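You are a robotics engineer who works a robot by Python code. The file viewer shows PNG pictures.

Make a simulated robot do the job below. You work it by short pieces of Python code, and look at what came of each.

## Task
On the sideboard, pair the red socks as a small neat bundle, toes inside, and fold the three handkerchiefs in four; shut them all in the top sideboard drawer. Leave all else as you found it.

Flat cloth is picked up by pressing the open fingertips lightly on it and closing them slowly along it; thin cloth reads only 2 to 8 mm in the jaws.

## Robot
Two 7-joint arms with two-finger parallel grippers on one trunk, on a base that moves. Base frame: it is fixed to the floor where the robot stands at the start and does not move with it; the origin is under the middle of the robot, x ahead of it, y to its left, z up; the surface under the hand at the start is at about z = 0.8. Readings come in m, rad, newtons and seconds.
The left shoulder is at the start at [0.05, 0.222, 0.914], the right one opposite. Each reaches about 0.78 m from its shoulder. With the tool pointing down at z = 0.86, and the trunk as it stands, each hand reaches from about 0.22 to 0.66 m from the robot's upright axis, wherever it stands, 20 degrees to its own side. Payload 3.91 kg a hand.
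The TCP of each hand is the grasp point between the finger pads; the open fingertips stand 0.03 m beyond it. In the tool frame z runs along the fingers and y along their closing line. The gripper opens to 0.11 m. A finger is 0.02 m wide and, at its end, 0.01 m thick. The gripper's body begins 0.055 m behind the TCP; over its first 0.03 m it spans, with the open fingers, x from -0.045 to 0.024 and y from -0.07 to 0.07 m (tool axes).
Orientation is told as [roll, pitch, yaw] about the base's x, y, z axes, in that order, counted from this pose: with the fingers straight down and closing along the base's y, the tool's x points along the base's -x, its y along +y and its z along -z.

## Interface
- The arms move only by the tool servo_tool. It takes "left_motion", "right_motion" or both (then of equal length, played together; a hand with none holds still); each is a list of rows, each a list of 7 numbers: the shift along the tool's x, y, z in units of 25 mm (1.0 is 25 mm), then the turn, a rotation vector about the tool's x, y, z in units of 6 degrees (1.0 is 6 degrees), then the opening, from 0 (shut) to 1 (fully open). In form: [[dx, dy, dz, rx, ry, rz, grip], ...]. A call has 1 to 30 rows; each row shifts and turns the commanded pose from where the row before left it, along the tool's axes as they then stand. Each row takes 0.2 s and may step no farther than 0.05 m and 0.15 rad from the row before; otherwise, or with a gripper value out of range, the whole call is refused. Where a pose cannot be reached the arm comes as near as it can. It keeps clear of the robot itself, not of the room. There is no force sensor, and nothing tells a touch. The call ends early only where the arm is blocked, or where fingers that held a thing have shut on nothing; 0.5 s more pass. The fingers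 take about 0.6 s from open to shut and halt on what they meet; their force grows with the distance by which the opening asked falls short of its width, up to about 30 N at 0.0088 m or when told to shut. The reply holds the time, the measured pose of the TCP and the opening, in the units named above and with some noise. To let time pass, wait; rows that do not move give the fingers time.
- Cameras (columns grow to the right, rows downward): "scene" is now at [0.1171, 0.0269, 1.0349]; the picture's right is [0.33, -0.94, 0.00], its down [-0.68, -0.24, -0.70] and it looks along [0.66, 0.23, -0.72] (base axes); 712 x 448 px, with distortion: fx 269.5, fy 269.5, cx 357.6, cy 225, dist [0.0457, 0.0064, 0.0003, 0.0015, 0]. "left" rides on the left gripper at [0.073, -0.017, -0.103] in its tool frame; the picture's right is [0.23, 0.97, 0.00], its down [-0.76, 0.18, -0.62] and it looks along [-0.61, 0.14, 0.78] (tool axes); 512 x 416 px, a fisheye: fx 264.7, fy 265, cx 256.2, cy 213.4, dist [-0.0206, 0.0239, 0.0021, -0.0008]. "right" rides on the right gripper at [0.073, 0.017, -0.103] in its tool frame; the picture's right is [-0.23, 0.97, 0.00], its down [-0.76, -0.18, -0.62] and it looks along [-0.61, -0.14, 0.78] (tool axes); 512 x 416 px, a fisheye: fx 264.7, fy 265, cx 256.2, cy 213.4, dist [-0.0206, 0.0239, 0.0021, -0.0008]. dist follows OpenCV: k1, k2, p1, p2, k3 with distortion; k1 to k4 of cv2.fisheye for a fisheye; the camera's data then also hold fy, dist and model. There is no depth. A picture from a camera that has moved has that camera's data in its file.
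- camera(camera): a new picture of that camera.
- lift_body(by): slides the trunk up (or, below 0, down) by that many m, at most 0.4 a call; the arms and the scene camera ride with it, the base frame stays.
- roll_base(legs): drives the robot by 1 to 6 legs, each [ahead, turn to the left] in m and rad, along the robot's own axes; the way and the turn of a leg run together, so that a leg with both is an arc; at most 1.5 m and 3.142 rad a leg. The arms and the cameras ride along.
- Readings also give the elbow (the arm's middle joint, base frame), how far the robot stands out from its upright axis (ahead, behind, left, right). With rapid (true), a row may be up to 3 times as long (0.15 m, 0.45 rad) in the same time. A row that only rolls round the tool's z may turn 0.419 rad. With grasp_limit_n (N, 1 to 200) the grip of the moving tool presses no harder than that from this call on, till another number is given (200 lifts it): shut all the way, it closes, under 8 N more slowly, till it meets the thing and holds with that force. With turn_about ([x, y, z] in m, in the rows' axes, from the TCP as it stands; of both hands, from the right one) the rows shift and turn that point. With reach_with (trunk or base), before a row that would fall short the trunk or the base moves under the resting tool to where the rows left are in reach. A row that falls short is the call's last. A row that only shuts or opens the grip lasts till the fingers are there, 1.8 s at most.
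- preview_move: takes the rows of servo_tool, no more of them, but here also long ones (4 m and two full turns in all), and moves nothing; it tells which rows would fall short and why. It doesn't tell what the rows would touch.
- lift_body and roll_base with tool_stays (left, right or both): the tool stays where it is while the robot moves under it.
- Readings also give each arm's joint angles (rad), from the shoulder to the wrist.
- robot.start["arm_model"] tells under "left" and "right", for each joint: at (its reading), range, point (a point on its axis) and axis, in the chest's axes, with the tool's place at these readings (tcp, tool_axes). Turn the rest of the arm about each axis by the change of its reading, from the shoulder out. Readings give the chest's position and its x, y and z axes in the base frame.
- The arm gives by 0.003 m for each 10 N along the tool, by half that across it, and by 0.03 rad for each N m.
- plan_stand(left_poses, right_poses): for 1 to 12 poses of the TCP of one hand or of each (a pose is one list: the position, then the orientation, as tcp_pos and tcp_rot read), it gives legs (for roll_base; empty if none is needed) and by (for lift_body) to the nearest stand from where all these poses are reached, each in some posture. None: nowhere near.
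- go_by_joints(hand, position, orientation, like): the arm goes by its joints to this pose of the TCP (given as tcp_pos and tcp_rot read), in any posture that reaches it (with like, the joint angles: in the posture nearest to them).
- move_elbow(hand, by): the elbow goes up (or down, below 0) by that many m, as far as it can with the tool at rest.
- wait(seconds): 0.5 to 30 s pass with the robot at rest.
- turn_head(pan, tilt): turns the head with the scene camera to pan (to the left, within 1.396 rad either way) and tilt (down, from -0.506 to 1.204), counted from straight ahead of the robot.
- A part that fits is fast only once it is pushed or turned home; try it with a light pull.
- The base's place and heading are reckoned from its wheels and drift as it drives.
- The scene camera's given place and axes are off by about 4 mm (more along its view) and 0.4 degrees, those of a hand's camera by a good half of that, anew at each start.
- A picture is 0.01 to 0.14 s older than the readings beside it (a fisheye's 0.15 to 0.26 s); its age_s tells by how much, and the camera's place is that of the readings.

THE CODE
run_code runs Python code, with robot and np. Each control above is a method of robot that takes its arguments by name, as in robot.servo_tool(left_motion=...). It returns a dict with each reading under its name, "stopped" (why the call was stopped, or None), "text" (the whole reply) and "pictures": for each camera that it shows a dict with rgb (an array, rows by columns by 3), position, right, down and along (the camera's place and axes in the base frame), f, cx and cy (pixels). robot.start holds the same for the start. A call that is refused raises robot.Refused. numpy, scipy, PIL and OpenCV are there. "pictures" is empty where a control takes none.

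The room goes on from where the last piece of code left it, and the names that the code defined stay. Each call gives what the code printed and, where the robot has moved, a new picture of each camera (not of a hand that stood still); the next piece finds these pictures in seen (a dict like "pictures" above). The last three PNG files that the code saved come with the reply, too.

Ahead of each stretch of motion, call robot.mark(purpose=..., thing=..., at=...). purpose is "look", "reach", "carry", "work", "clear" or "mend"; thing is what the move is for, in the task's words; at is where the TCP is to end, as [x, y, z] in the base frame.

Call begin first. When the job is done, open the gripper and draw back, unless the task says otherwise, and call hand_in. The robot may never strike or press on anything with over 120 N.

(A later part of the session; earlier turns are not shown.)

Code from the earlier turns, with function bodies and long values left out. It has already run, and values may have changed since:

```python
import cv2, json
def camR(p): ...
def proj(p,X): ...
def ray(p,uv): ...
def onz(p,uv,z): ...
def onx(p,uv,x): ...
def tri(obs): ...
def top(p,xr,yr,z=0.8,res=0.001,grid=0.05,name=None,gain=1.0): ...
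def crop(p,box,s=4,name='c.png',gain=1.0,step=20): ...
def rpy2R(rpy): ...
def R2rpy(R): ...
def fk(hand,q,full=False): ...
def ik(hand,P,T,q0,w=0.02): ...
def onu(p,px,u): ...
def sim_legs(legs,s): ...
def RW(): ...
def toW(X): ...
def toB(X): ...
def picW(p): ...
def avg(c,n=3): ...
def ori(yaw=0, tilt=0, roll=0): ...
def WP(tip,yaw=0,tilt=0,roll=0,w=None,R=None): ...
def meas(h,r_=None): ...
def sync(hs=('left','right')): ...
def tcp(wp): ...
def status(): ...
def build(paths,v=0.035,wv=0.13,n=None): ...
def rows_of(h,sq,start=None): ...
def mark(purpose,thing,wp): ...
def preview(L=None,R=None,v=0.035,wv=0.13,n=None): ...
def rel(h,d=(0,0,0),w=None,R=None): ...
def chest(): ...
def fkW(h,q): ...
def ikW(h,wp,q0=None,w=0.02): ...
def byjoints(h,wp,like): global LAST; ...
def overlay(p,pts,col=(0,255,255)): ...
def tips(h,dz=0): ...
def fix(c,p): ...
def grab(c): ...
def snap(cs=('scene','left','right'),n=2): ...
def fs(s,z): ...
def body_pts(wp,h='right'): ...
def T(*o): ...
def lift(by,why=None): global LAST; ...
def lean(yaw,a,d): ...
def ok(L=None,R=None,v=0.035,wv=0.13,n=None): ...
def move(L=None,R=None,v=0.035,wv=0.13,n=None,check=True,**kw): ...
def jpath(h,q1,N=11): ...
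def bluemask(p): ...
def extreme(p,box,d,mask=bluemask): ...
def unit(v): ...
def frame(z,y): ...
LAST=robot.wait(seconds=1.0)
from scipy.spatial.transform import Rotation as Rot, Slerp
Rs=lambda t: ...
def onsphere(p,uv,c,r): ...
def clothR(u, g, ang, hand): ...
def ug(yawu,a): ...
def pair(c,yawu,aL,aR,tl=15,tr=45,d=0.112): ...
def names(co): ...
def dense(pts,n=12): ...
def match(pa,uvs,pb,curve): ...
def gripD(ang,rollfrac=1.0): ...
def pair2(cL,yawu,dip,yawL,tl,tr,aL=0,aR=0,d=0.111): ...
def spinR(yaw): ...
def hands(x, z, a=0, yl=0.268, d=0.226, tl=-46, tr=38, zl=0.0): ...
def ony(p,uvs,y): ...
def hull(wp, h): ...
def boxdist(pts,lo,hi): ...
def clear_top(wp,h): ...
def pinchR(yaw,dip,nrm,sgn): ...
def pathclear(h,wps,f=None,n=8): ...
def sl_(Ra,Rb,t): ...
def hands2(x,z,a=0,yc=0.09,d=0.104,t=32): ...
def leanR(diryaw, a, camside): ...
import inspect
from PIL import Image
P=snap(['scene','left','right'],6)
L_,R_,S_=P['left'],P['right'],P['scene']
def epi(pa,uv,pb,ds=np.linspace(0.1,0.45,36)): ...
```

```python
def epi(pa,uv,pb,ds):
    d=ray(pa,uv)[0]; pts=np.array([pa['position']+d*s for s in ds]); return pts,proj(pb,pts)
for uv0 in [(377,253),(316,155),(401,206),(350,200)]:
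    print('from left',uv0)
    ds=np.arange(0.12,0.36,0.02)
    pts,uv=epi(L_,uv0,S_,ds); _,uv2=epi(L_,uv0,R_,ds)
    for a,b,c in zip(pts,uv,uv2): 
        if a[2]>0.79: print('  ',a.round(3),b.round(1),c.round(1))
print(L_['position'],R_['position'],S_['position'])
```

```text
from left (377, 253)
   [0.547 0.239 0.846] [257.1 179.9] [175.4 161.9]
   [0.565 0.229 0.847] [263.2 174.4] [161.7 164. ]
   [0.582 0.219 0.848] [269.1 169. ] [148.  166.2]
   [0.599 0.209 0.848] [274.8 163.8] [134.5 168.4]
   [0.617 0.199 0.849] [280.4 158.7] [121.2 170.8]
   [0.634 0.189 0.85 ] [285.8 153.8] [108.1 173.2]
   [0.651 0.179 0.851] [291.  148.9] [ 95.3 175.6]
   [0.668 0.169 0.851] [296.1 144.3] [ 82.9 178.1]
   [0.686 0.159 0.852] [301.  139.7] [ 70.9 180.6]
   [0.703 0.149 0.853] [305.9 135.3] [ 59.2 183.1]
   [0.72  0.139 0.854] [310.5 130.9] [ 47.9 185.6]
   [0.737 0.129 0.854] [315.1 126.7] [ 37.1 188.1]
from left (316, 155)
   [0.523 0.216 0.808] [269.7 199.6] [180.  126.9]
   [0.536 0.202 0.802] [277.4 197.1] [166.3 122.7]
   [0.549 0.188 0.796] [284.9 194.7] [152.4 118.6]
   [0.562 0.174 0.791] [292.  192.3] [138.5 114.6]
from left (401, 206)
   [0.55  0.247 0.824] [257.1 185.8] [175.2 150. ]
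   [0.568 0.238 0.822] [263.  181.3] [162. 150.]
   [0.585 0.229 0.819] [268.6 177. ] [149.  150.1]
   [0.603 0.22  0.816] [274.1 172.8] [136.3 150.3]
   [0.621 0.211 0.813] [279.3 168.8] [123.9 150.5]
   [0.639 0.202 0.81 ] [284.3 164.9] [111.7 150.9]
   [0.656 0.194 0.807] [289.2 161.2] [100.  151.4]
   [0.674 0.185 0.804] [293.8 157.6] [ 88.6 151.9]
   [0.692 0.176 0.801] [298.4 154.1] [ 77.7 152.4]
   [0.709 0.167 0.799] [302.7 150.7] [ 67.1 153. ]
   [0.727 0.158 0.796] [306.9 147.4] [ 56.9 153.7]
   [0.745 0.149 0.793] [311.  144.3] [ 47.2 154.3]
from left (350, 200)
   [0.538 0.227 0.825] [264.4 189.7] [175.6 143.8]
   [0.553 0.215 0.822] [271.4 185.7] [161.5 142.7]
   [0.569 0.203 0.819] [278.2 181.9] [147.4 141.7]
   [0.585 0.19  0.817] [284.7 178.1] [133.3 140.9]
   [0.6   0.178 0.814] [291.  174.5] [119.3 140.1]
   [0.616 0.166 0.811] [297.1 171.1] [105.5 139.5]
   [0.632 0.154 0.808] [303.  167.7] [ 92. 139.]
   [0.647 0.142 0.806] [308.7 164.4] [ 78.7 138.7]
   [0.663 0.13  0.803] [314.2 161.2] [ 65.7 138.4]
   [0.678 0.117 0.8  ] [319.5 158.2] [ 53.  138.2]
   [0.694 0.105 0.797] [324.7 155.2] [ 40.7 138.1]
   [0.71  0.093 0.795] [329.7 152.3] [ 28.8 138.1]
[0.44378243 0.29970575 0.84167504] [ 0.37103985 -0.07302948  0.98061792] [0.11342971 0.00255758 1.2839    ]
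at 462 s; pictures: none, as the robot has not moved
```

```python
import time
for uv in [(277,153),(262,160),(252,175),(296,156),(316,155),(335,167),(350,176),(356,190)]:
    print(uv, onz(L_,uv,0.803).round(3))
for uv in [(166,114),(150,109.5),(134,107.5),(113,109),(90,107.5),(68,109.5),(50,110.5),(34.5,113)]:
    print('R',uv, onz(R_,uv,0.810).round(3))
```

```text
(277, 153) [[0.523 0.185 0.803]]
(262, 160) [[0.529 0.162 0.803]]
(252, 175) [[0.556 0.107 0.803]]
(296, 156) [[0.531 0.191 0.803]]
(316, 155) [[0.534 0.204 0.803]]
(335, 167) [[0.555 0.199 0.803]]
(350, 176) [[0.575 0.196 0.803]]
(356, 190) [[0.615 0.172 0.803]]
R (166, 114) [[0.517 0.171 0.81 ]]
R (150, 109.5) [[0.526 0.149 0.81 ]]
R (134, 107.5) [[0.537 0.133 0.81 ]]
R (113, 109) [[0.557 0.118 0.81 ]]
R (90, 107.5) [[0.573 0.097 0.81 ]]
R (68, 109.5) [[0.593 0.08  0.81 ]]
R (50, 110.5) [[0.608 0.065 0.81 ]]
R (34.5, 113) [[0.624 0.054 0.81 ]]
at 462 s; pictures: none, as the robot has not moved
```

```python
curve=np.array([(288,193),(286,190),(285,186),(284,182),(282.5,177.5),(280.5,172),(279.5,166),(281,162),(284,158)],float)
try: match(L_,[(299,172.5),(310,175),(322,181),(335,190),(350,200),(360,218),(370,238)],S_,curve)
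except Exception as e: print(e)
def fingerpts(wp):
    R_w=wp['R']; w=wp['w']/2
    return {nm:wp['tip']+R_w@np.array([x,y,0]) for nm,x,y in (('+low in',0.01,w),('+low out',0.01,w+0.01),('+up in',-0.01,w),('+up out',-0.01,w+0.01),('-low in',0.01,-w),('-low out',0.01,-w-0.01),('-up in',-0.01,-w),('-up out',-0.01,-w-0.01))}
G=WP((0.5335,0.1675,0.8080),-48,50,w=0.052)
for k,v in fingerpts(G).items(): print(k,v.round(4),proj(S_,v[None]).round(1),proj(R_,v[None]).round(1),proj(L_,v[None]).round(1))
print(clear_top(G,'left'))
```

```text
+low in [0.5485 0.1897 0.8003] [[283.8 193.8]] [[153.6 121.3]] [[316.1 160.6]]
+low out [0.556  0.1964 0.8003] [[281.6 191.4]] [[151.9 124.9]] [[332.8 163.4]]
+up in [0.5571 0.1801 0.8157] [[287.1 186.8]] [[144.4 131.1]] [[311.4 189.2]]
+up out [0.5646 0.1868 0.8157] [[284.8 184.5]] [[143.  134.6]] [[327.  191.8]]
-low in [0.5099 0.1549 0.8003] [[295.8 206.5]] [[163.8  99.7]] [[231.2 149. ]]
-low out [0.5024 0.1482 0.8003] [[298.2 209. ]] [[166.1  95. ]] [[216.1 147.4]]
-up in [0.5185 0.1453 0.8157] [[299.3 199.4]] [[153.4 109.9]] [[231.7 177. ]]
-up out [0.511  0.1386 0.8157] [[301.8 201.9]] [[155.5 105.1]] [[217.4 175.1]]
0.000339555568810157
at 462 s; pictures: none, as the robot has not moved
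```

```python
for r in match(L_,[(299,172.5),(310,175),(322,181),(335,190),(350,200),(360,218),(370,238)],S_,curve): print([(x[0].round(3),x[1].round(1),round(x[2],4)) for x in r])
cr=np.array([(166,114),(160,111.5),(150,109.5),(140,108),(134,107.5),(120,109),(113,109)],float)
cs=np.array([(290,201.3),(293,201),(298,199),(303,196.5),(308,193),(313,189),(320,185)],float)
for r in match(R_,cr,S_,cs): print([(x[0].round(3),x[1].round(1),round(x[2],4)) for x in r])
```

```text
[(array([0.546, 0.178, 0.808]), array([287.8, 192.8]), np.float64(-0.0007))]
[(array([0.552, 0.182, 0.808]), array([286.5, 190.8]), np.float64(-0.0004))]
[(array([0.56 , 0.186, 0.81 ]), array([285.4, 187.7]), np.float64(-0.0001))]
[(array([0.569, 0.189, 0.813]), array([284.5, 184. ]), np.float64(-0.0008))]
[(array([0.58 , 0.194, 0.817]), array([283.1, 179.4]), np.float64(-0.0007))]
[(array([0.589, 0.198, 0.828]), array([281.2, 173.8]), np.float64(-0.0009))]
[(array([0.601, 0.201, 0.839]), array([279.6, 166.5]), np.float64(-0.0004))]
[(array([0.514, 0.166, 0.814]), array([290.2, 201.3]), np.float64(0.0))]
[(array([0.518, 0.159, 0.812]), array([293.8, 200.7]), np.float64(0.0003))]
[(array([0.525, 0.148, 0.811]), array([298.8, 198.6]), np.float64(0.0001))]
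[(array([0.534, 0.14 , 0.809]), array([303. , 196.5]), np.float64(0.0003))]
[(array([0.54 , 0.136, 0.807]), array([305.1, 195. ]), np.float64(0.0003))]
[(array([0.552, 0.125, 0.81 ]), array([310.5, 191. ]), np.float64(0.0007))]
[(array([0.558, 0.12 , 0.809]), array([313., 189.]), np.float64(0.0002))]
at 462 s; pictures: none, as the robot has not moved
```

```python
W1=WP((0.5185,0.1745,0.812),-52,50,w=0.045)
G=WP((0.5263,0.1673,0.8115),-45,50,w=0.045)
G2=WP((0.5263,0.1673,0.8078),-45,50,w=0.045)
print(pathclear('left',[W1,G,G2]))
mark('reach','green handkerchief',G2)
move(L=[W1,G,G2],v=[0.01,0.006,0.003],n=[3,2,2])
P=snap(['scene','left','right'],4)
crop(P['left'],(170,110,410,270),5,'a.png',1.8,10)
crop(P['right'],(20,70,220,185),6,'b.png',1.8,10)
crop(P['scene'],(255,135,355,225),10,'c.png',1.7,10)
```

```text
[0.003, 0.0038, 0.0001]
left tip [0.5275 0.1693 0.8092] err(mm) [1.2 2.  1.4] rot err [-0.2 -0.4  0.4] w 0.0445 q [ 1.13  0.92 -1.73  1.62  1.2  -0.2   0.04] elb [0.22 0.45 1.09]
right tip [0.401  0.0707 0.9402] err(mm) [1.  0.7 0.2] rot err [ 0.2  0.3 -0. ] w 0.0459 q [ 1.13  0.56 -1.33  1.92  1.37 -0.91 -0.21] elb [ 0.3  -0.36  1.07]
chest [-0.    -0.     1.177] t 463.4 stopped None
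at 463 s; pictures: scene, left, a.png, b.png, c.png
```

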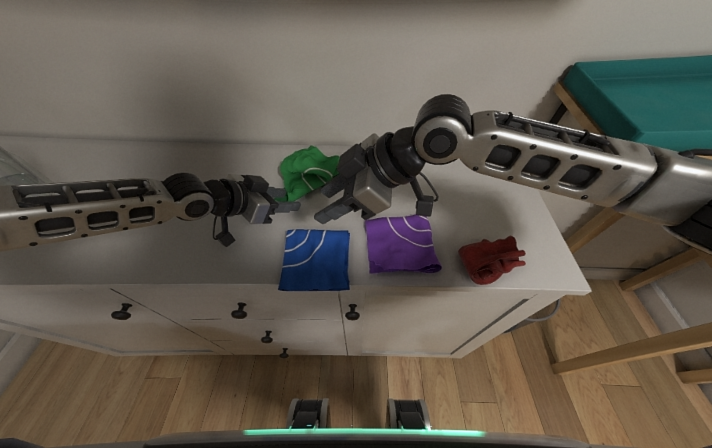

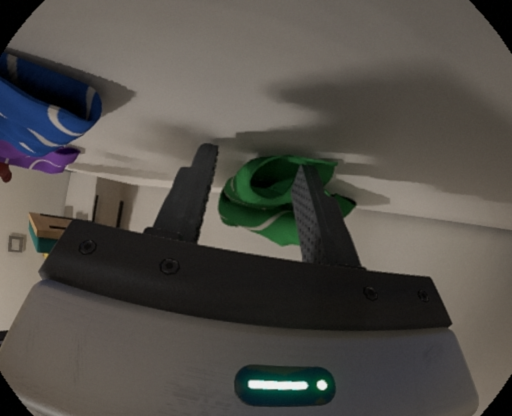

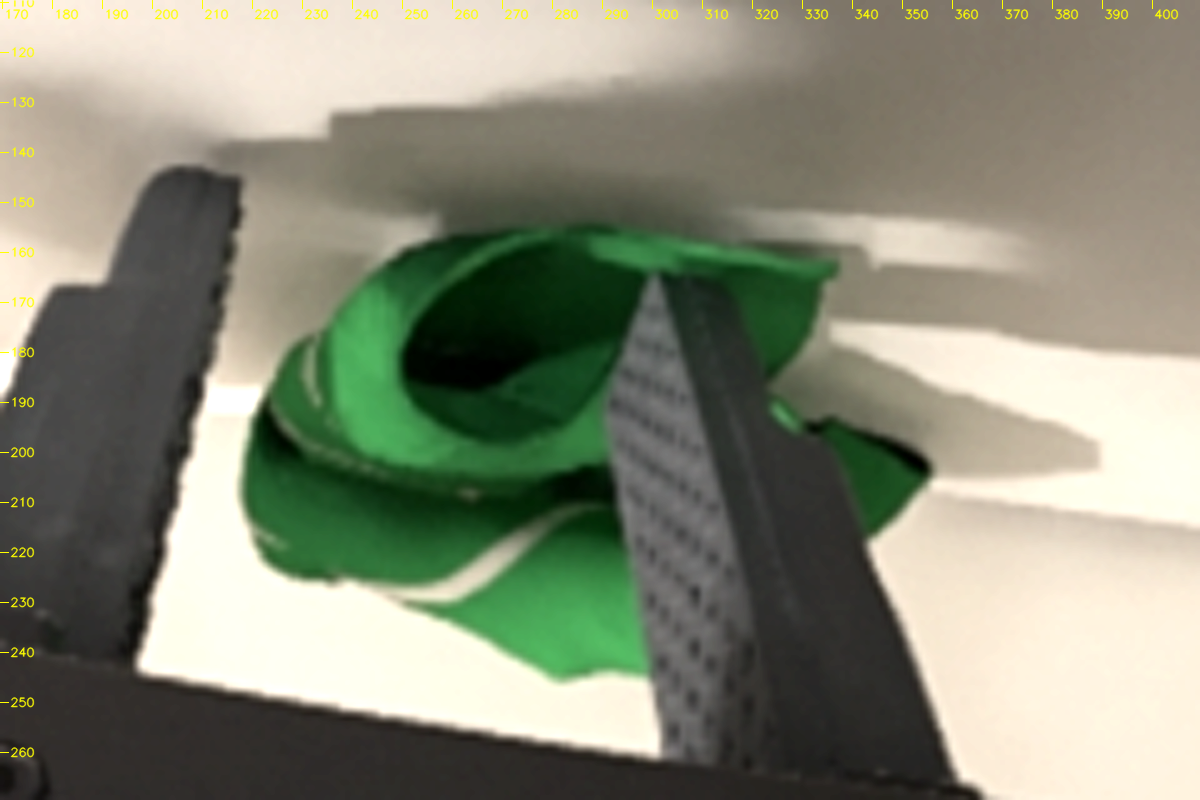

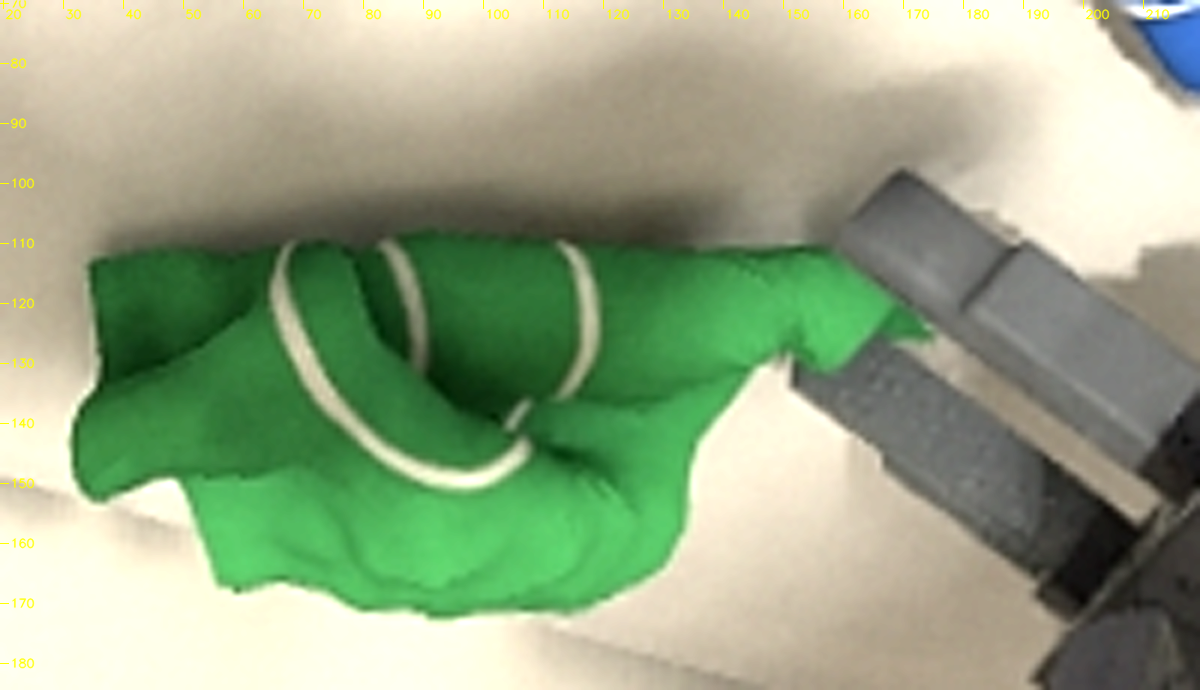

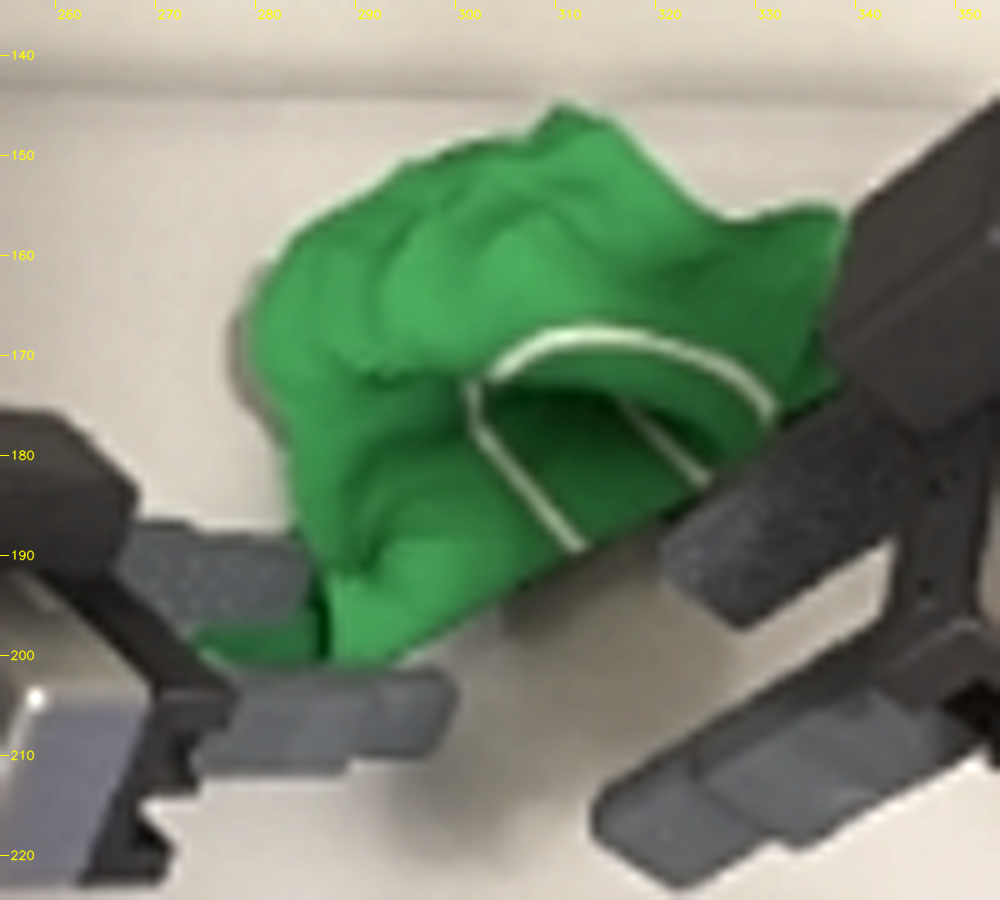

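```python
mark('reach','green handkerchief',G2)
move(L=[dict(G2,w=0.006),WP((0.5263,0.1673,0.8086),-45,50,w=0.0),WP((0.5263,0.1673,0.8086),-45,50,w=0.0)],n=[7,1,1])
P=snap(['scene','left','right'],4)
crop(P['left'],(170,110,410,270),5,'a.png',1.8,10)
crop(P['right'],(20,70,220,185),6,'b.png',1.8,10)
crop(P['scene'],(255,135,355,225),10,'c.png',1.7,10)
```

```text
left tip [0.5276 0.17   0.8094] err(mm) [1.3 2.7 0.8] rot err [-0.4 -0.5  0.6] w 0.0022 q [ 1.13  0.92 -1.73  1.62  1.2  -0.2   0.04] elb [0.21 0.45 1.09]
right tip [0.4011 0.0707 0.9404] err(mm) [1.1 0.7 0.4] rot err [ 0.2  0.3 -0.1] w 0.0459 q [ 1.13  0.56 -1.33  1.92  1.37 -0.91 -0.21] elb [ 0.3  -0.36  1.07]
chest [-0.    -0.     1.176] t 466.4 stopped None
at 466 s; pictures: scene, left, a.png, b.png, c.png
```

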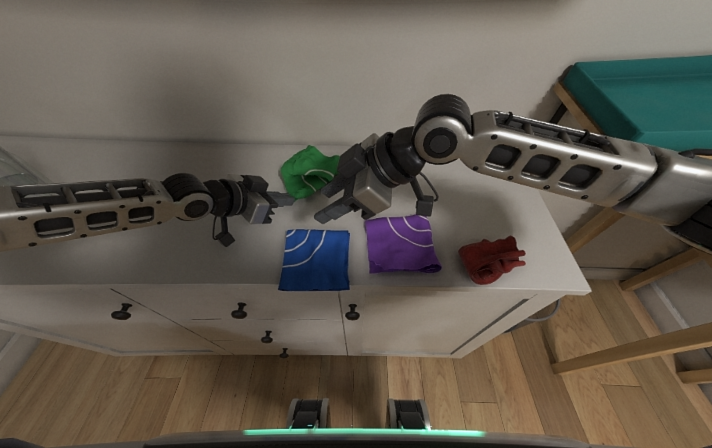

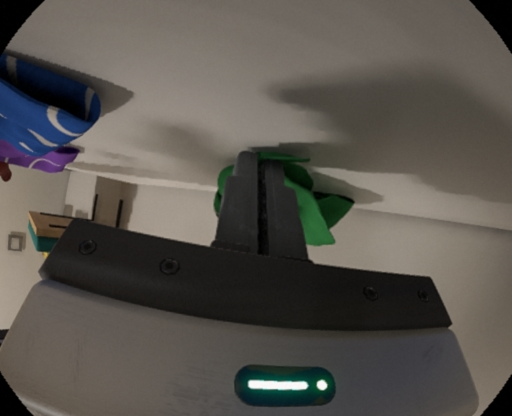

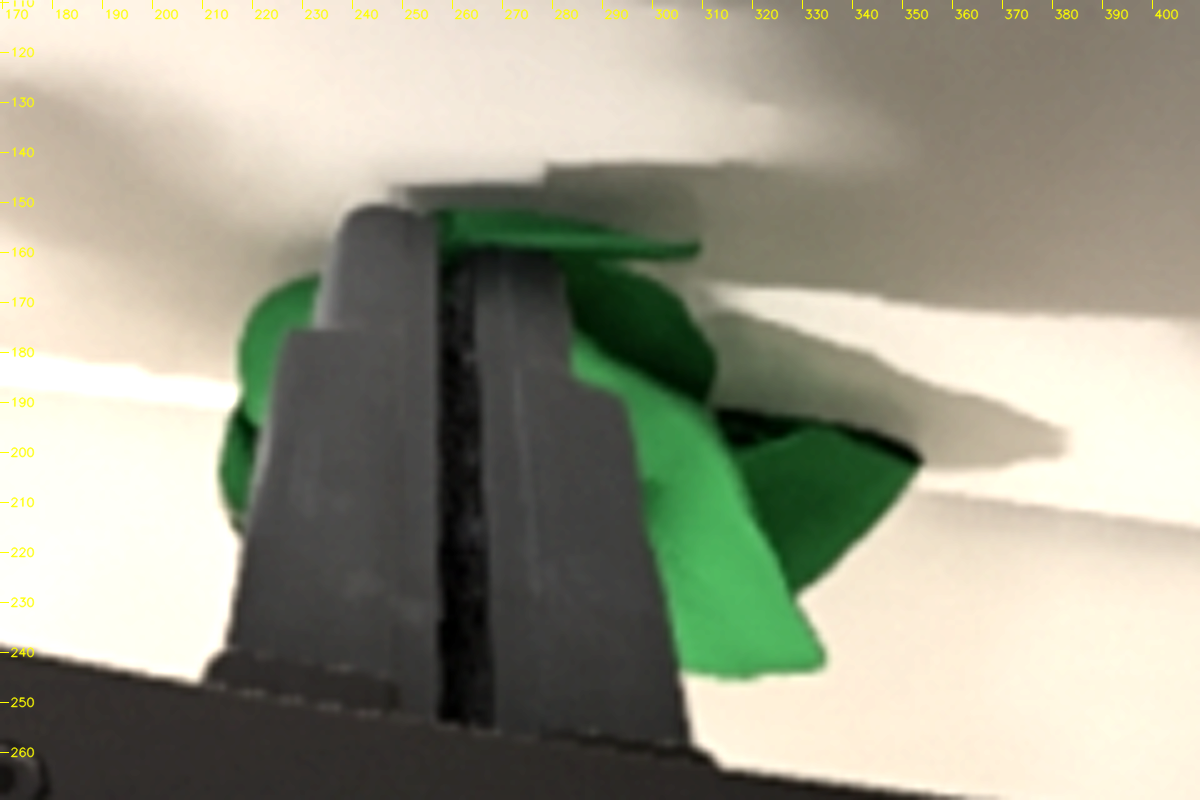

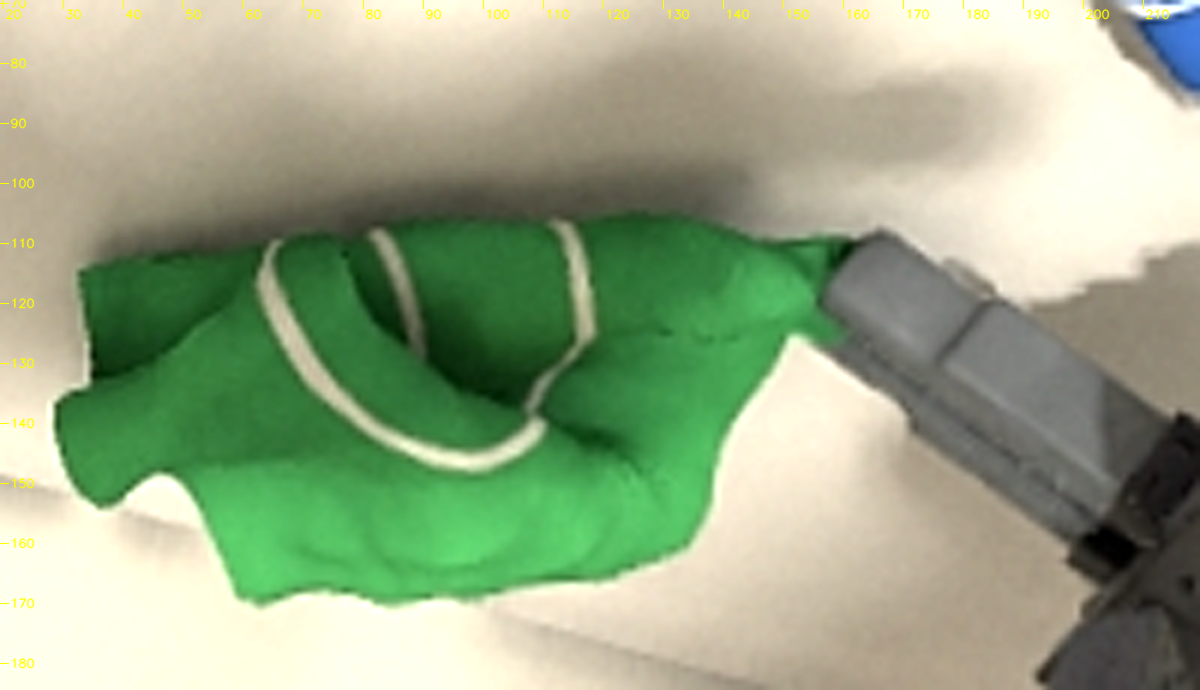

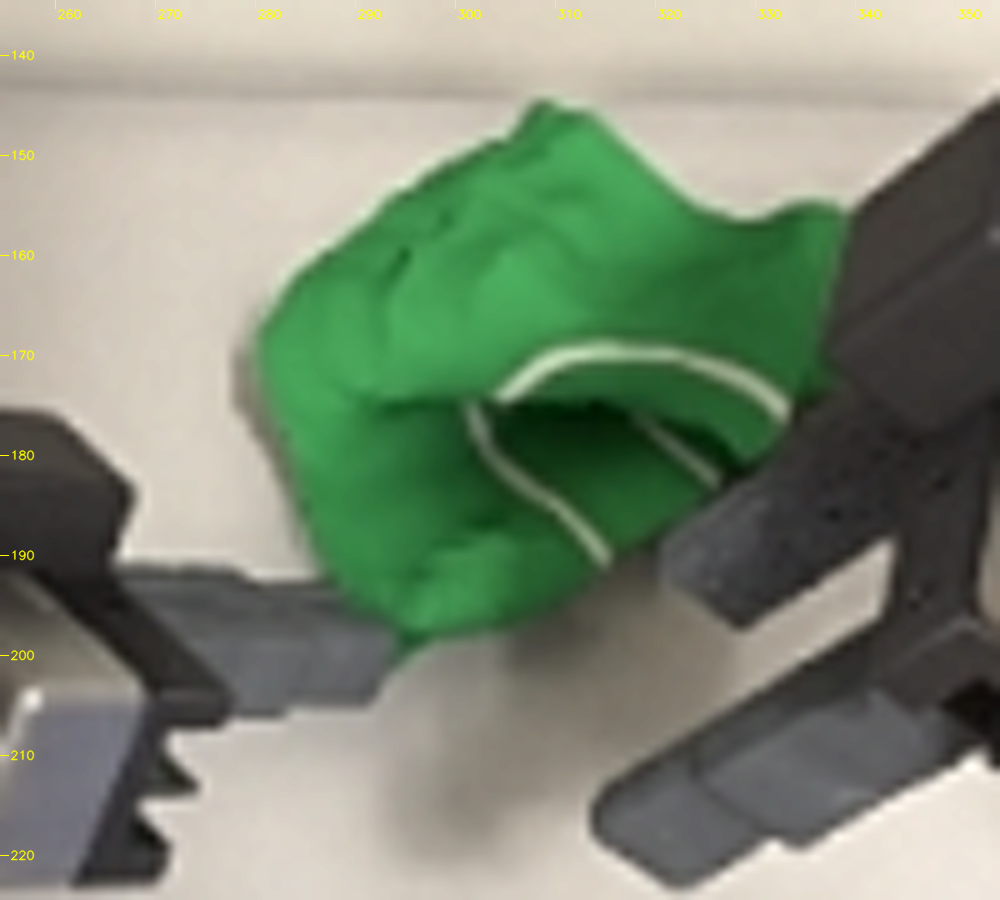

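```python
def RyA(a): return Rot.from_euler('y',-np.radians(a)).as_matrix()
pl=[WP((0.525,0.19,0.87),-55,40,w=0),WP((0.50,0.25,1.00),R=RyA(18)@ori(-80,12),w=0),WP((0.43,0.29,1.17),R=RyA(35)@ori(-90,-12),w=0)]
def clear_shelf(wp,h): return boxdist(hull(wp,h),(0.52,-1,1.31),(0.75,1.2,1.36)).min()
print(pathclear('left',pl,clear_shelf))
q=np.array(LAST['left_joint angles'])
for w_ in pl:
    q,e1,e2=ikW('left',w_,q); print(q.round(2),round(e1,4),round(e2,3))
print(ok(L=pl,v=0.03))
```

```text
[0.2176, 0.0807, 0.0815]
[ 1.25  0.97 -1.58  1.63  1.68 -0.65 -0.48] 0.0 0.0
[ 1.63  1.06 -1.56  1.83  1.53 -1.23 -0.67] 0.0 0.0
[ 2.04  1.1  -1.44  2.16  1.41 -1.77 -0.55] 0.0 0.0
True
at 466 s; pictures: scene
```

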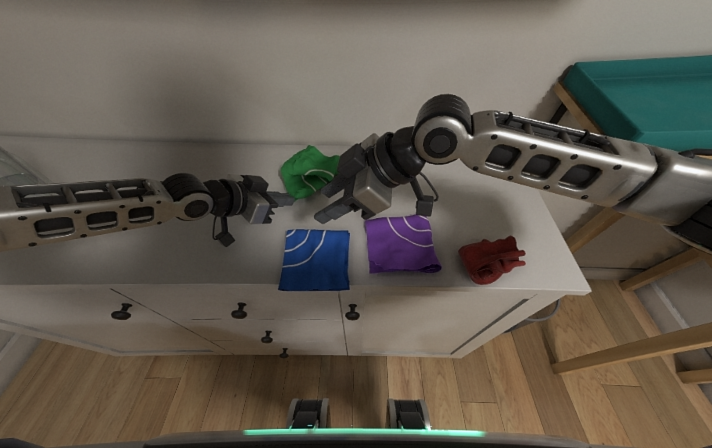

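```python
pl=[WP((0.525,0.19,0.87),-55,40,w=0),WP((0.50,0.25,1.00),R=RyA(20)@ori(-80,15),w=0),WP((0.43,0.29,1.17),R=RyA(40)@ori(-90,0),w=0)]
mark('carry','green handkerchief',pl[-1])
move(L=pl,v=[0.02,0.03,0.03])
P=snap(['scene','left','right'],3)
for k in P: Image.fromarray(np.clip(cv2.resize(P[k]['rgb'],None,fx=2,fy=2,interpolation=cv2.INTER_CUBIC)*1.4,0,255).astype(np.uint8)).save(k+'_now.png')
```

```text
left tip [0.4277 0.2932 1.1699] err(mm) [-2.3  3.2 -0.1] rot err [-0.3  0.   0.4] w 0.002 q [ 2.21  1.29 -1.62  2.21  1.5  -1.48 -0.66] elb [0.12 0.51 1.24]
right tip [0.4011 0.0707 0.94  ] err(mm) [1.1 0.7 0. ] rot err [ 0.1  0.4 -0. ] w 0.0459 q [ 1.13  0.56 -1.33  1.92  1.37 -0.92 -0.21] elb [ 0.3  -0.36  1.07]
chest [ 0.    -0.     1.176] t 470.1 stopped None
at 471 s; pictures: scene, left, scene_now.png, left_now.png, right_now.png
```

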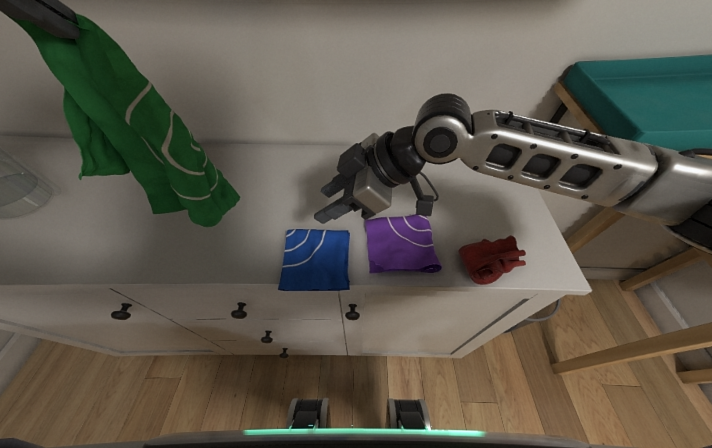

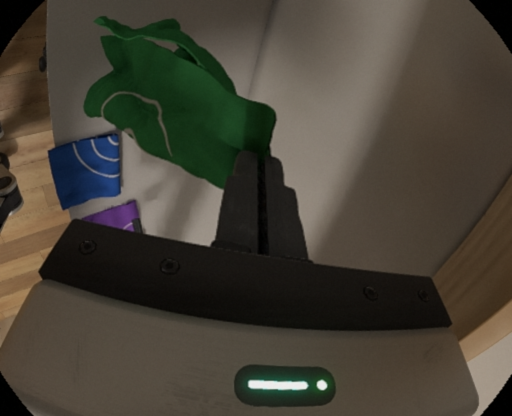

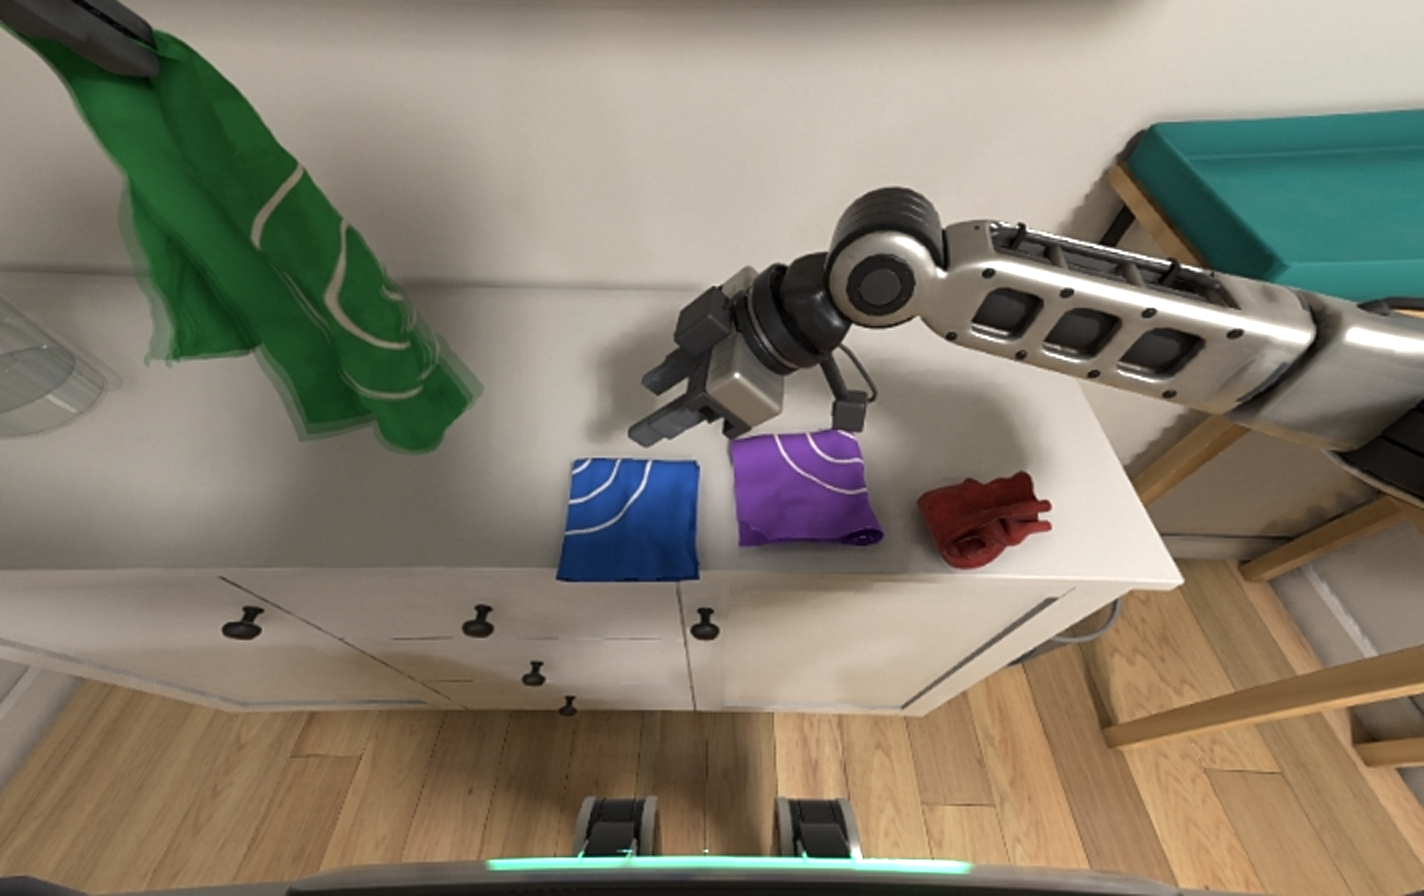

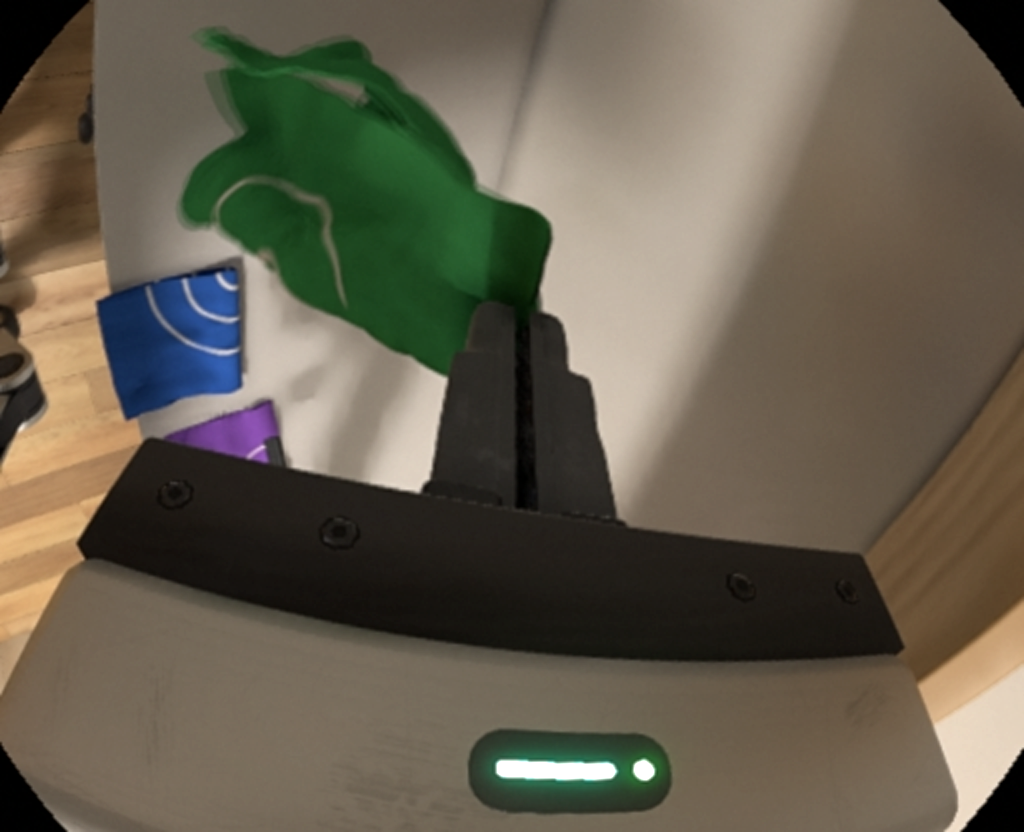

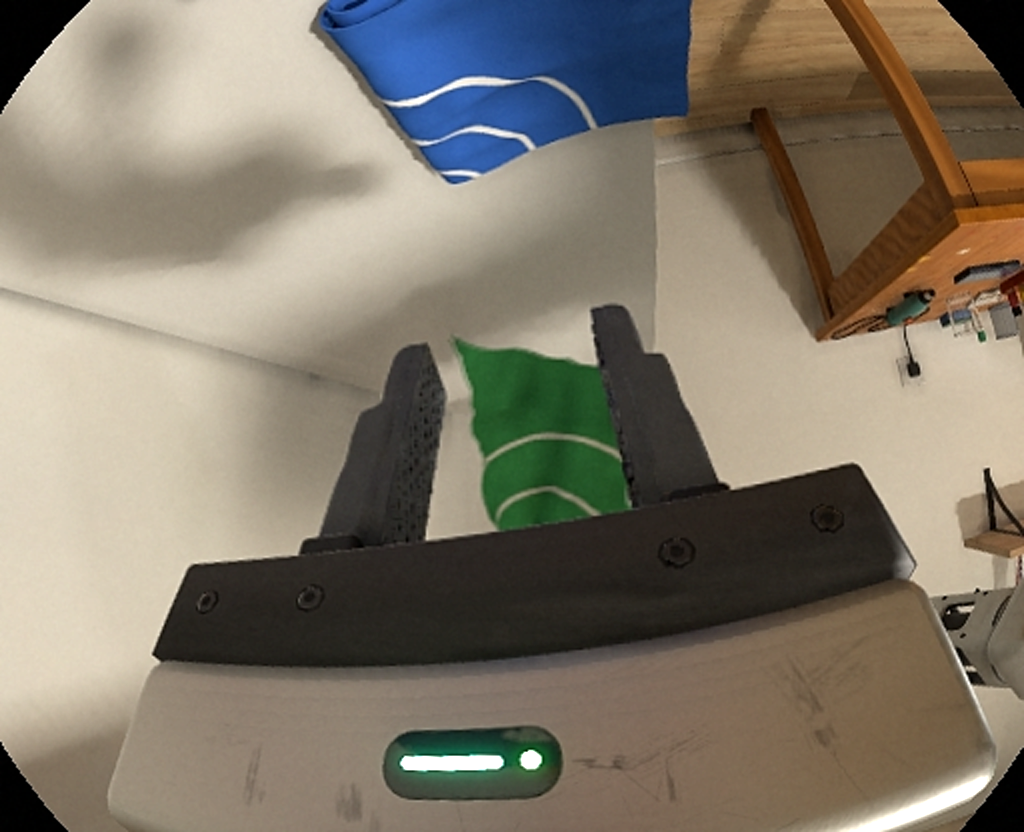

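```python
time.sleep(1.5)
P=snap(['scene','left','right'],3); L_,R_,S_=P['left'],P['right'],P['scene']
crop(S_,(0,0,260,240),4,'a.png',1.9,10)
crop(L_,(75,0,305,200),5,'b.png',2.2,10)
crop(R_,(200,140,340,280),6,'c.png',1.7,10)
```

```text
at 474 s; pictures: a.png, b.png, c.png
```

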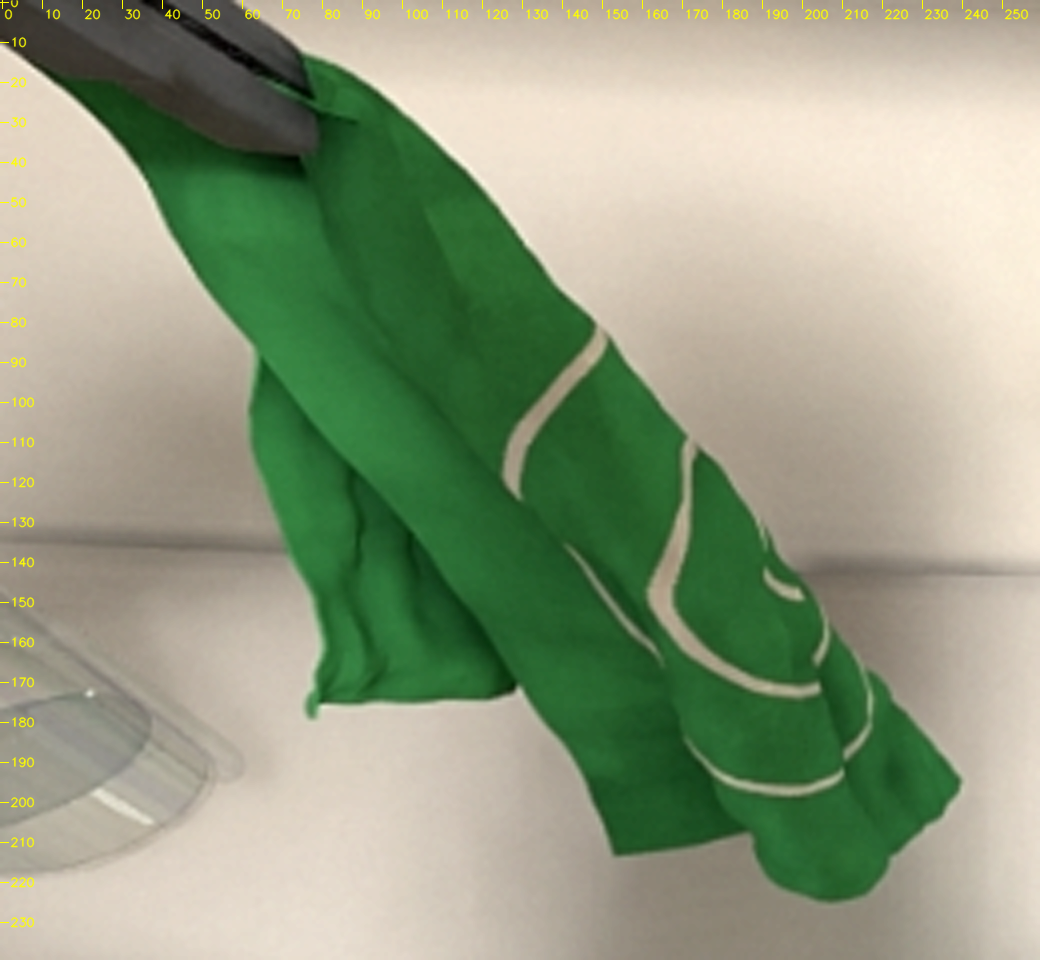

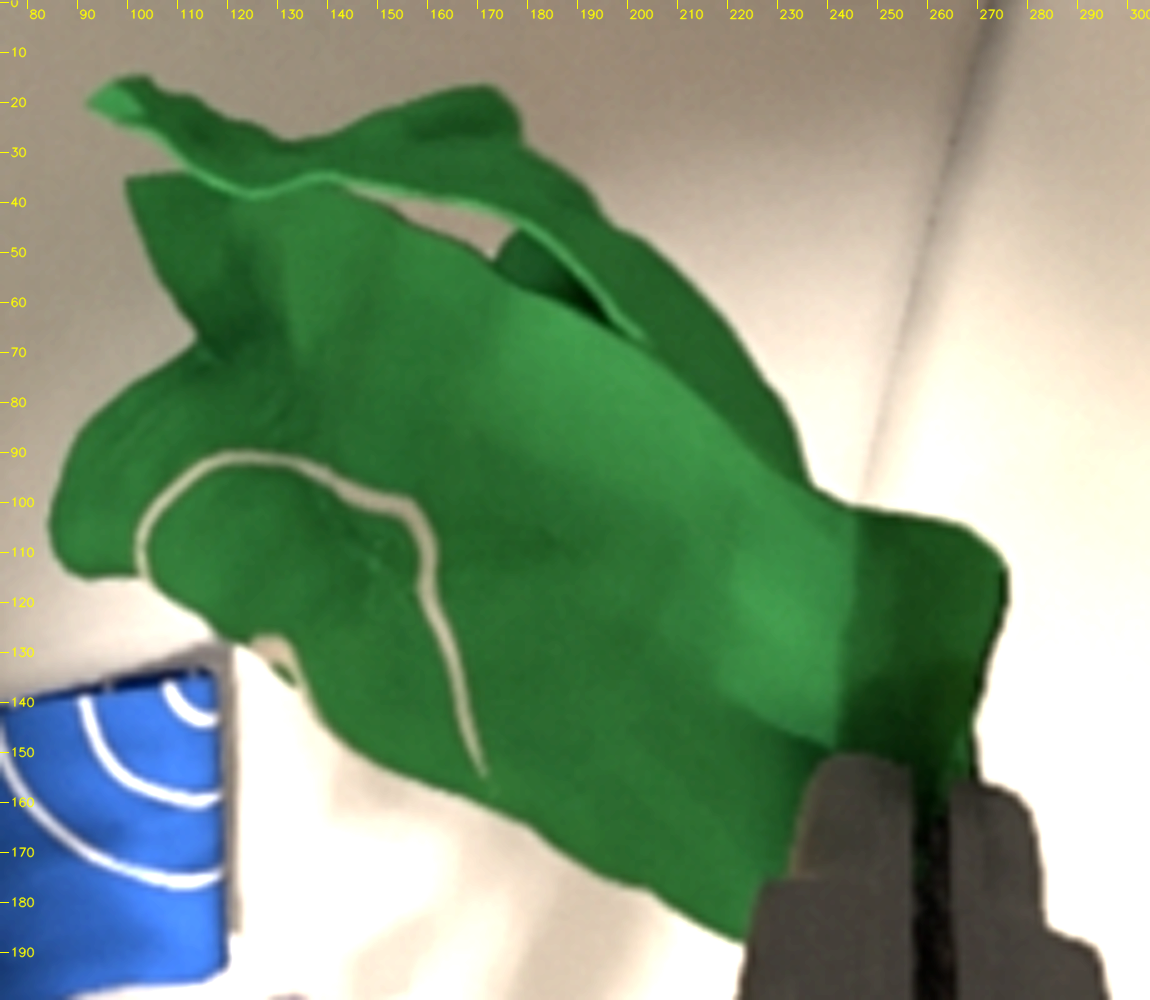

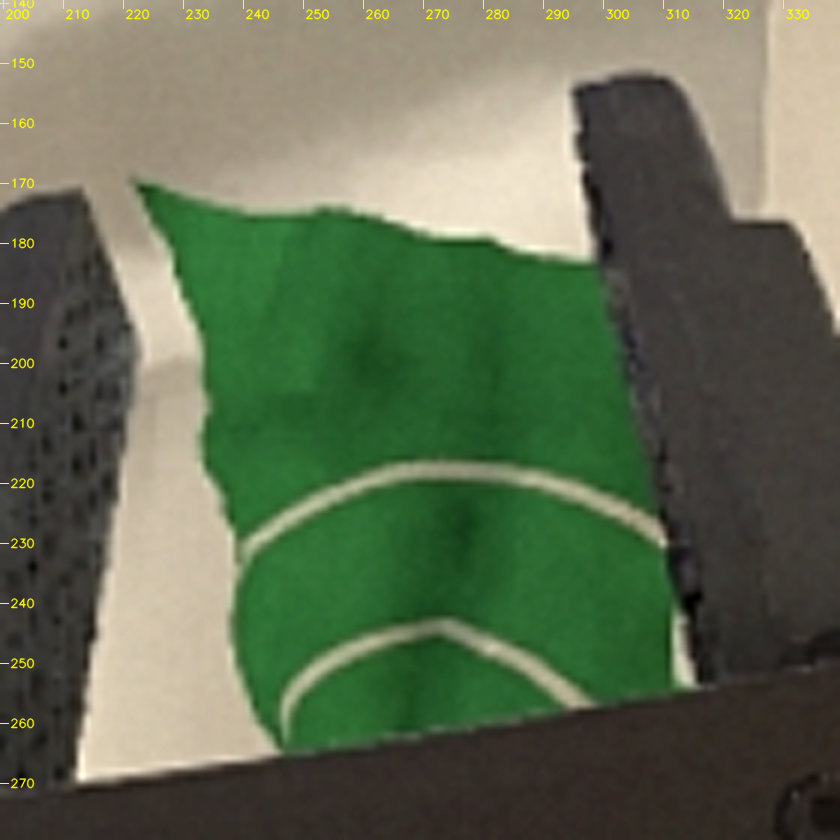

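```python
A=T((S_,(152.5,213)),(L_,(99.5,35)))
B=T((S_,(77,178)),(L_,(92,20)))
C=T((S_,(239.5,195)),(R_,(221.5,169.5)))
tipL=meas('left')['tip']; print(tipL, np.linalg.norm(A-tipL),np.linalg.norm(B-tipL),np.linalg.norm(C-tipL))
# A's upper edge
csA=np.array([(152.5,213),(148,200),(143,189),(135,179),(128,170),(115,152),(103,135),(85,115),(64,89),(50,70),(36,44),(25,28),(15,20)],float)
for r in match(L_,[(110,33.5),(140,37),(155,43),(173,53),(190,60),(205,70),(220,83),(237,98),(255,102)],S_,csA): print('A up',[(x[0].round(3),x[1].round(1)) for x in r])
csA2=np.array([(152.5,213),(165,212),(176,209.5),(187,207.5)],float)
for r in match(L_,[(102,45),(106,55),(111,63),(114,67)],S_,csA2): print('A low',[(x[0].round(3),x[1].round(1)) for x in r])
csB=np.array([(77,178),(80,165),(79,152),(72,137),(66,122),(62,108),(62,97),(64,88)],float)
for r in match(L_,[(100,25),(110,32),(124,38),(138,35),(155,38),(175,42),(190,54)],S_,csB): print('B up',[(x[0].round(3),x[1].round(1)) for x in r])
```

```text
[0.3838 0.3462 0.9283] [0.0022 0.0022]
[0.3603 0.364  1.029 ] [0.0019 0.0019]
[0.4833 0.2527 0.87  ] [0.0017 0.0017]
[0.42768372 0.29318853 1.16991641] 0.2512419941672554 0.17151633454213808 0.30772349053036185
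A up [(array([0.394, 0.349, 0.931]), array([151. , 208.7]))]
A up [(array([0.411, 0.349, 0.994]), array([129.8, 172.2]))]
A up [(array([0.415, 0.346, 1.029]), array([115., 152.]))]
A up [(array([0.417, 0.342, 1.067]), array([ 95.5, 126.7]))]
A up [(array([0.417, 0.341, 1.095]), array([ 76.2, 104.2]))]
A up [(array([0.418, 0.338, 1.116]), array([61.7, 85.8]))]
A up [(array([0.418, 0.334, 1.134]), array([48.8, 67.8]))]
A up [(array([0.42 , 0.329, 1.15 ]), array([39.5, 50.5]))]
A up [(array([0.425, 0.33 , 1.16 ]), array([30.5, 36. ]))]
A low [(array([0.385, 0.336, 0.931]), array([157.7, 212.6]))]
A low [(array([0.392, 0.323, 0.927]), array([168.7, 211.2]))]
A low [(array([0.399, 0.312, 0.923]), array([178.8, 209. ]))]
A low [(array([0.404, 0.306, 0.92 ]), array([184.2, 208. ]))]
B up [(array([0.365, 0.361, 1.032]), array([ 77.8, 174.8]))]
B up [(array([0.372, 0.355, 1.041]), array([ 79.8, 166.1]))]
B up [(array([0.381, 0.351, 1.053]), array([ 79.2, 154.2]))]
B up [(array([0.389, 0.354, 1.062]), array([ 74.9, 143.2]))]
B up [(array([0.397, 0.353, 1.076]), array([ 69. , 129.5]))]
B up [(array([0.406, 0.352, 1.09 ]), array([ 63.7, 113.8]))]
B up [(array([0.412, 0.346, 1.103]), array([62. , 99.8]))]
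at 474 s; pictures: none, as the robot has not moved
```

```python
csB2=np.array([(78,175),(88,174.5),(100,175),(112,174.5),(122,173.5),(128,171.5)],float)
for r in match(L_,[(101,14.5),(112,19),(122,24),(131,27.5),(145,23.5),(160,18),(171,16.5)],S_,csB2): print('B low',[(x[0].round(3),x[1].round(1),round(x[2],3)) for x in r])
def Rz(a): return Rot.from_euler('z',np.radians(a)).as_matrix()
q0=np.array(LAST['left_joint angles'])
for psi,a in ((70,40),(70,25),(70,15),(80,20),(60,30)):
  for tp in ((0.44,0.29,1.17),(0.45,0.26,1.17)):
    wp=WP(tp,R=Rz(psi)@RyA(a)@ori(-90,0),w=0)
    q,e1,e2=ikW('left',wp,q0); print(psi,a,tp,q.round(2),round(e1,4),round(e2,3),round(clear_shelf(wp,'left'),3))
for psi,a,t in ((70,15,25),(70,20,20),(70,0,30)):
    wp=WP((0.44,0.28,1.17),R=Rz(psi)@RyA(a)@ori(-90,t),w=0)
    q,e1,e2=ikW('left',wp,q0); print(psi,a,t,q.round(2),round(e1,4),round(e2,3),round(clear_shelf(wp,'left'),3),wp['R'][:,2].round(2))
```

```text
B low [(array([0.366, 0.369, 1.027]), array([ 78., 175.]), np.float64(0.004))]
B low [(array([0.376, 0.366, 1.022]), array([ 86.3, 174.6]), np.float64(-0.0))]
B low [(array([0.388, 0.361, 1.011]), array([102. , 174.9]), np.float64(-0.001))]
B low [(array([0.399, 0.358, 1.001]), array([114.5, 174.2]), np.float64(-0.0))]
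B low [(array([0.417, 0.362, 0.988]), array([125. , 172.5]), np.float64(-0.0))]
B low [(array([0.435, 0.369, 0.979]), array([128. , 171.5]), np.float64(-0.006))]
B low [(array([0.448, 0.372, 0.977]), array([128. , 171.5]), np.float64(-0.015))]
70 40 (0.44, 0.29, 1.17) [ 2.29  0.67 -1.93  1.83  1.56 -1.98  0.57] 0.0 0.0 0.045
70 40 (0.45, 0.26, 1.17) [ 2.26  0.56 -1.91  1.76  1.59 -1.98  0.61] 0.0 0.0 0.035
70 25 (0.44, 0.29, 1.17) [ 2.23  0.76 -1.8   1.72  1.68 -1.95  0.47] 0.0 0.0 0.033
70 25 (0.45, 0.26, 1.17) [ 2.22  0.66 -1.81  1.67  1.71 -1.94  0.51] 0.0 0.0 0.023
70 15 (0.44, 0.29, 1.17) [ 2.23  0.8  -1.78  1.64  1.79 -1.92  0.4 ] 0.0 0.0 0.027
70 15 (0.45, 0.26, 1.17) [ 2.21  0.71 -1.78  1.6   1.82 -1.89  0.45] 0.0 0.0 0.017
80 20 (0.44, 0.29, 1.17) [ 2.23  0.74 -1.82  1.63  1.77 -1.96  0.59] 0.0 0.0 0.032
80 20 (0.45, 0.26, 1.17) [ 2.22  0.65 -1.82  1.57  1.8  -1.94  0.63] 0.0 0.0 0.023
60 30 (0.44, 0.29, 1.17) [ 2.23  0.79 -1.78  1.83  1.59 -1.93  0.36] 0.0 0.0 0.04
60 30 (0.45, 0.26, 1.17) [ 2.22  0.69 -1.79  1.78  1.62 -1.92  0.41] 0.0 0.0 0.03
70 15 25 [ 2.22  1.08 -1.66  2.01  1.61 -1.63  0.48] 0.0 0.0 0.067 [ 0.48  0.08 -0.88]
70 20 20 [ 2.23  0.99 -1.69  1.98  1.59 -1.72  0.5 ] 0.0 0.0 0.062 [ 0.43  0.19 -0.88]
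70 0 30 [ 2.19  1.21 -1.64  1.97  1.76 -1.47  0.43] 0.0 0.0 0.074 [ 0.47 -0.17 -0.87]
at 474 s; pictures: none, as the robot has not moved
```

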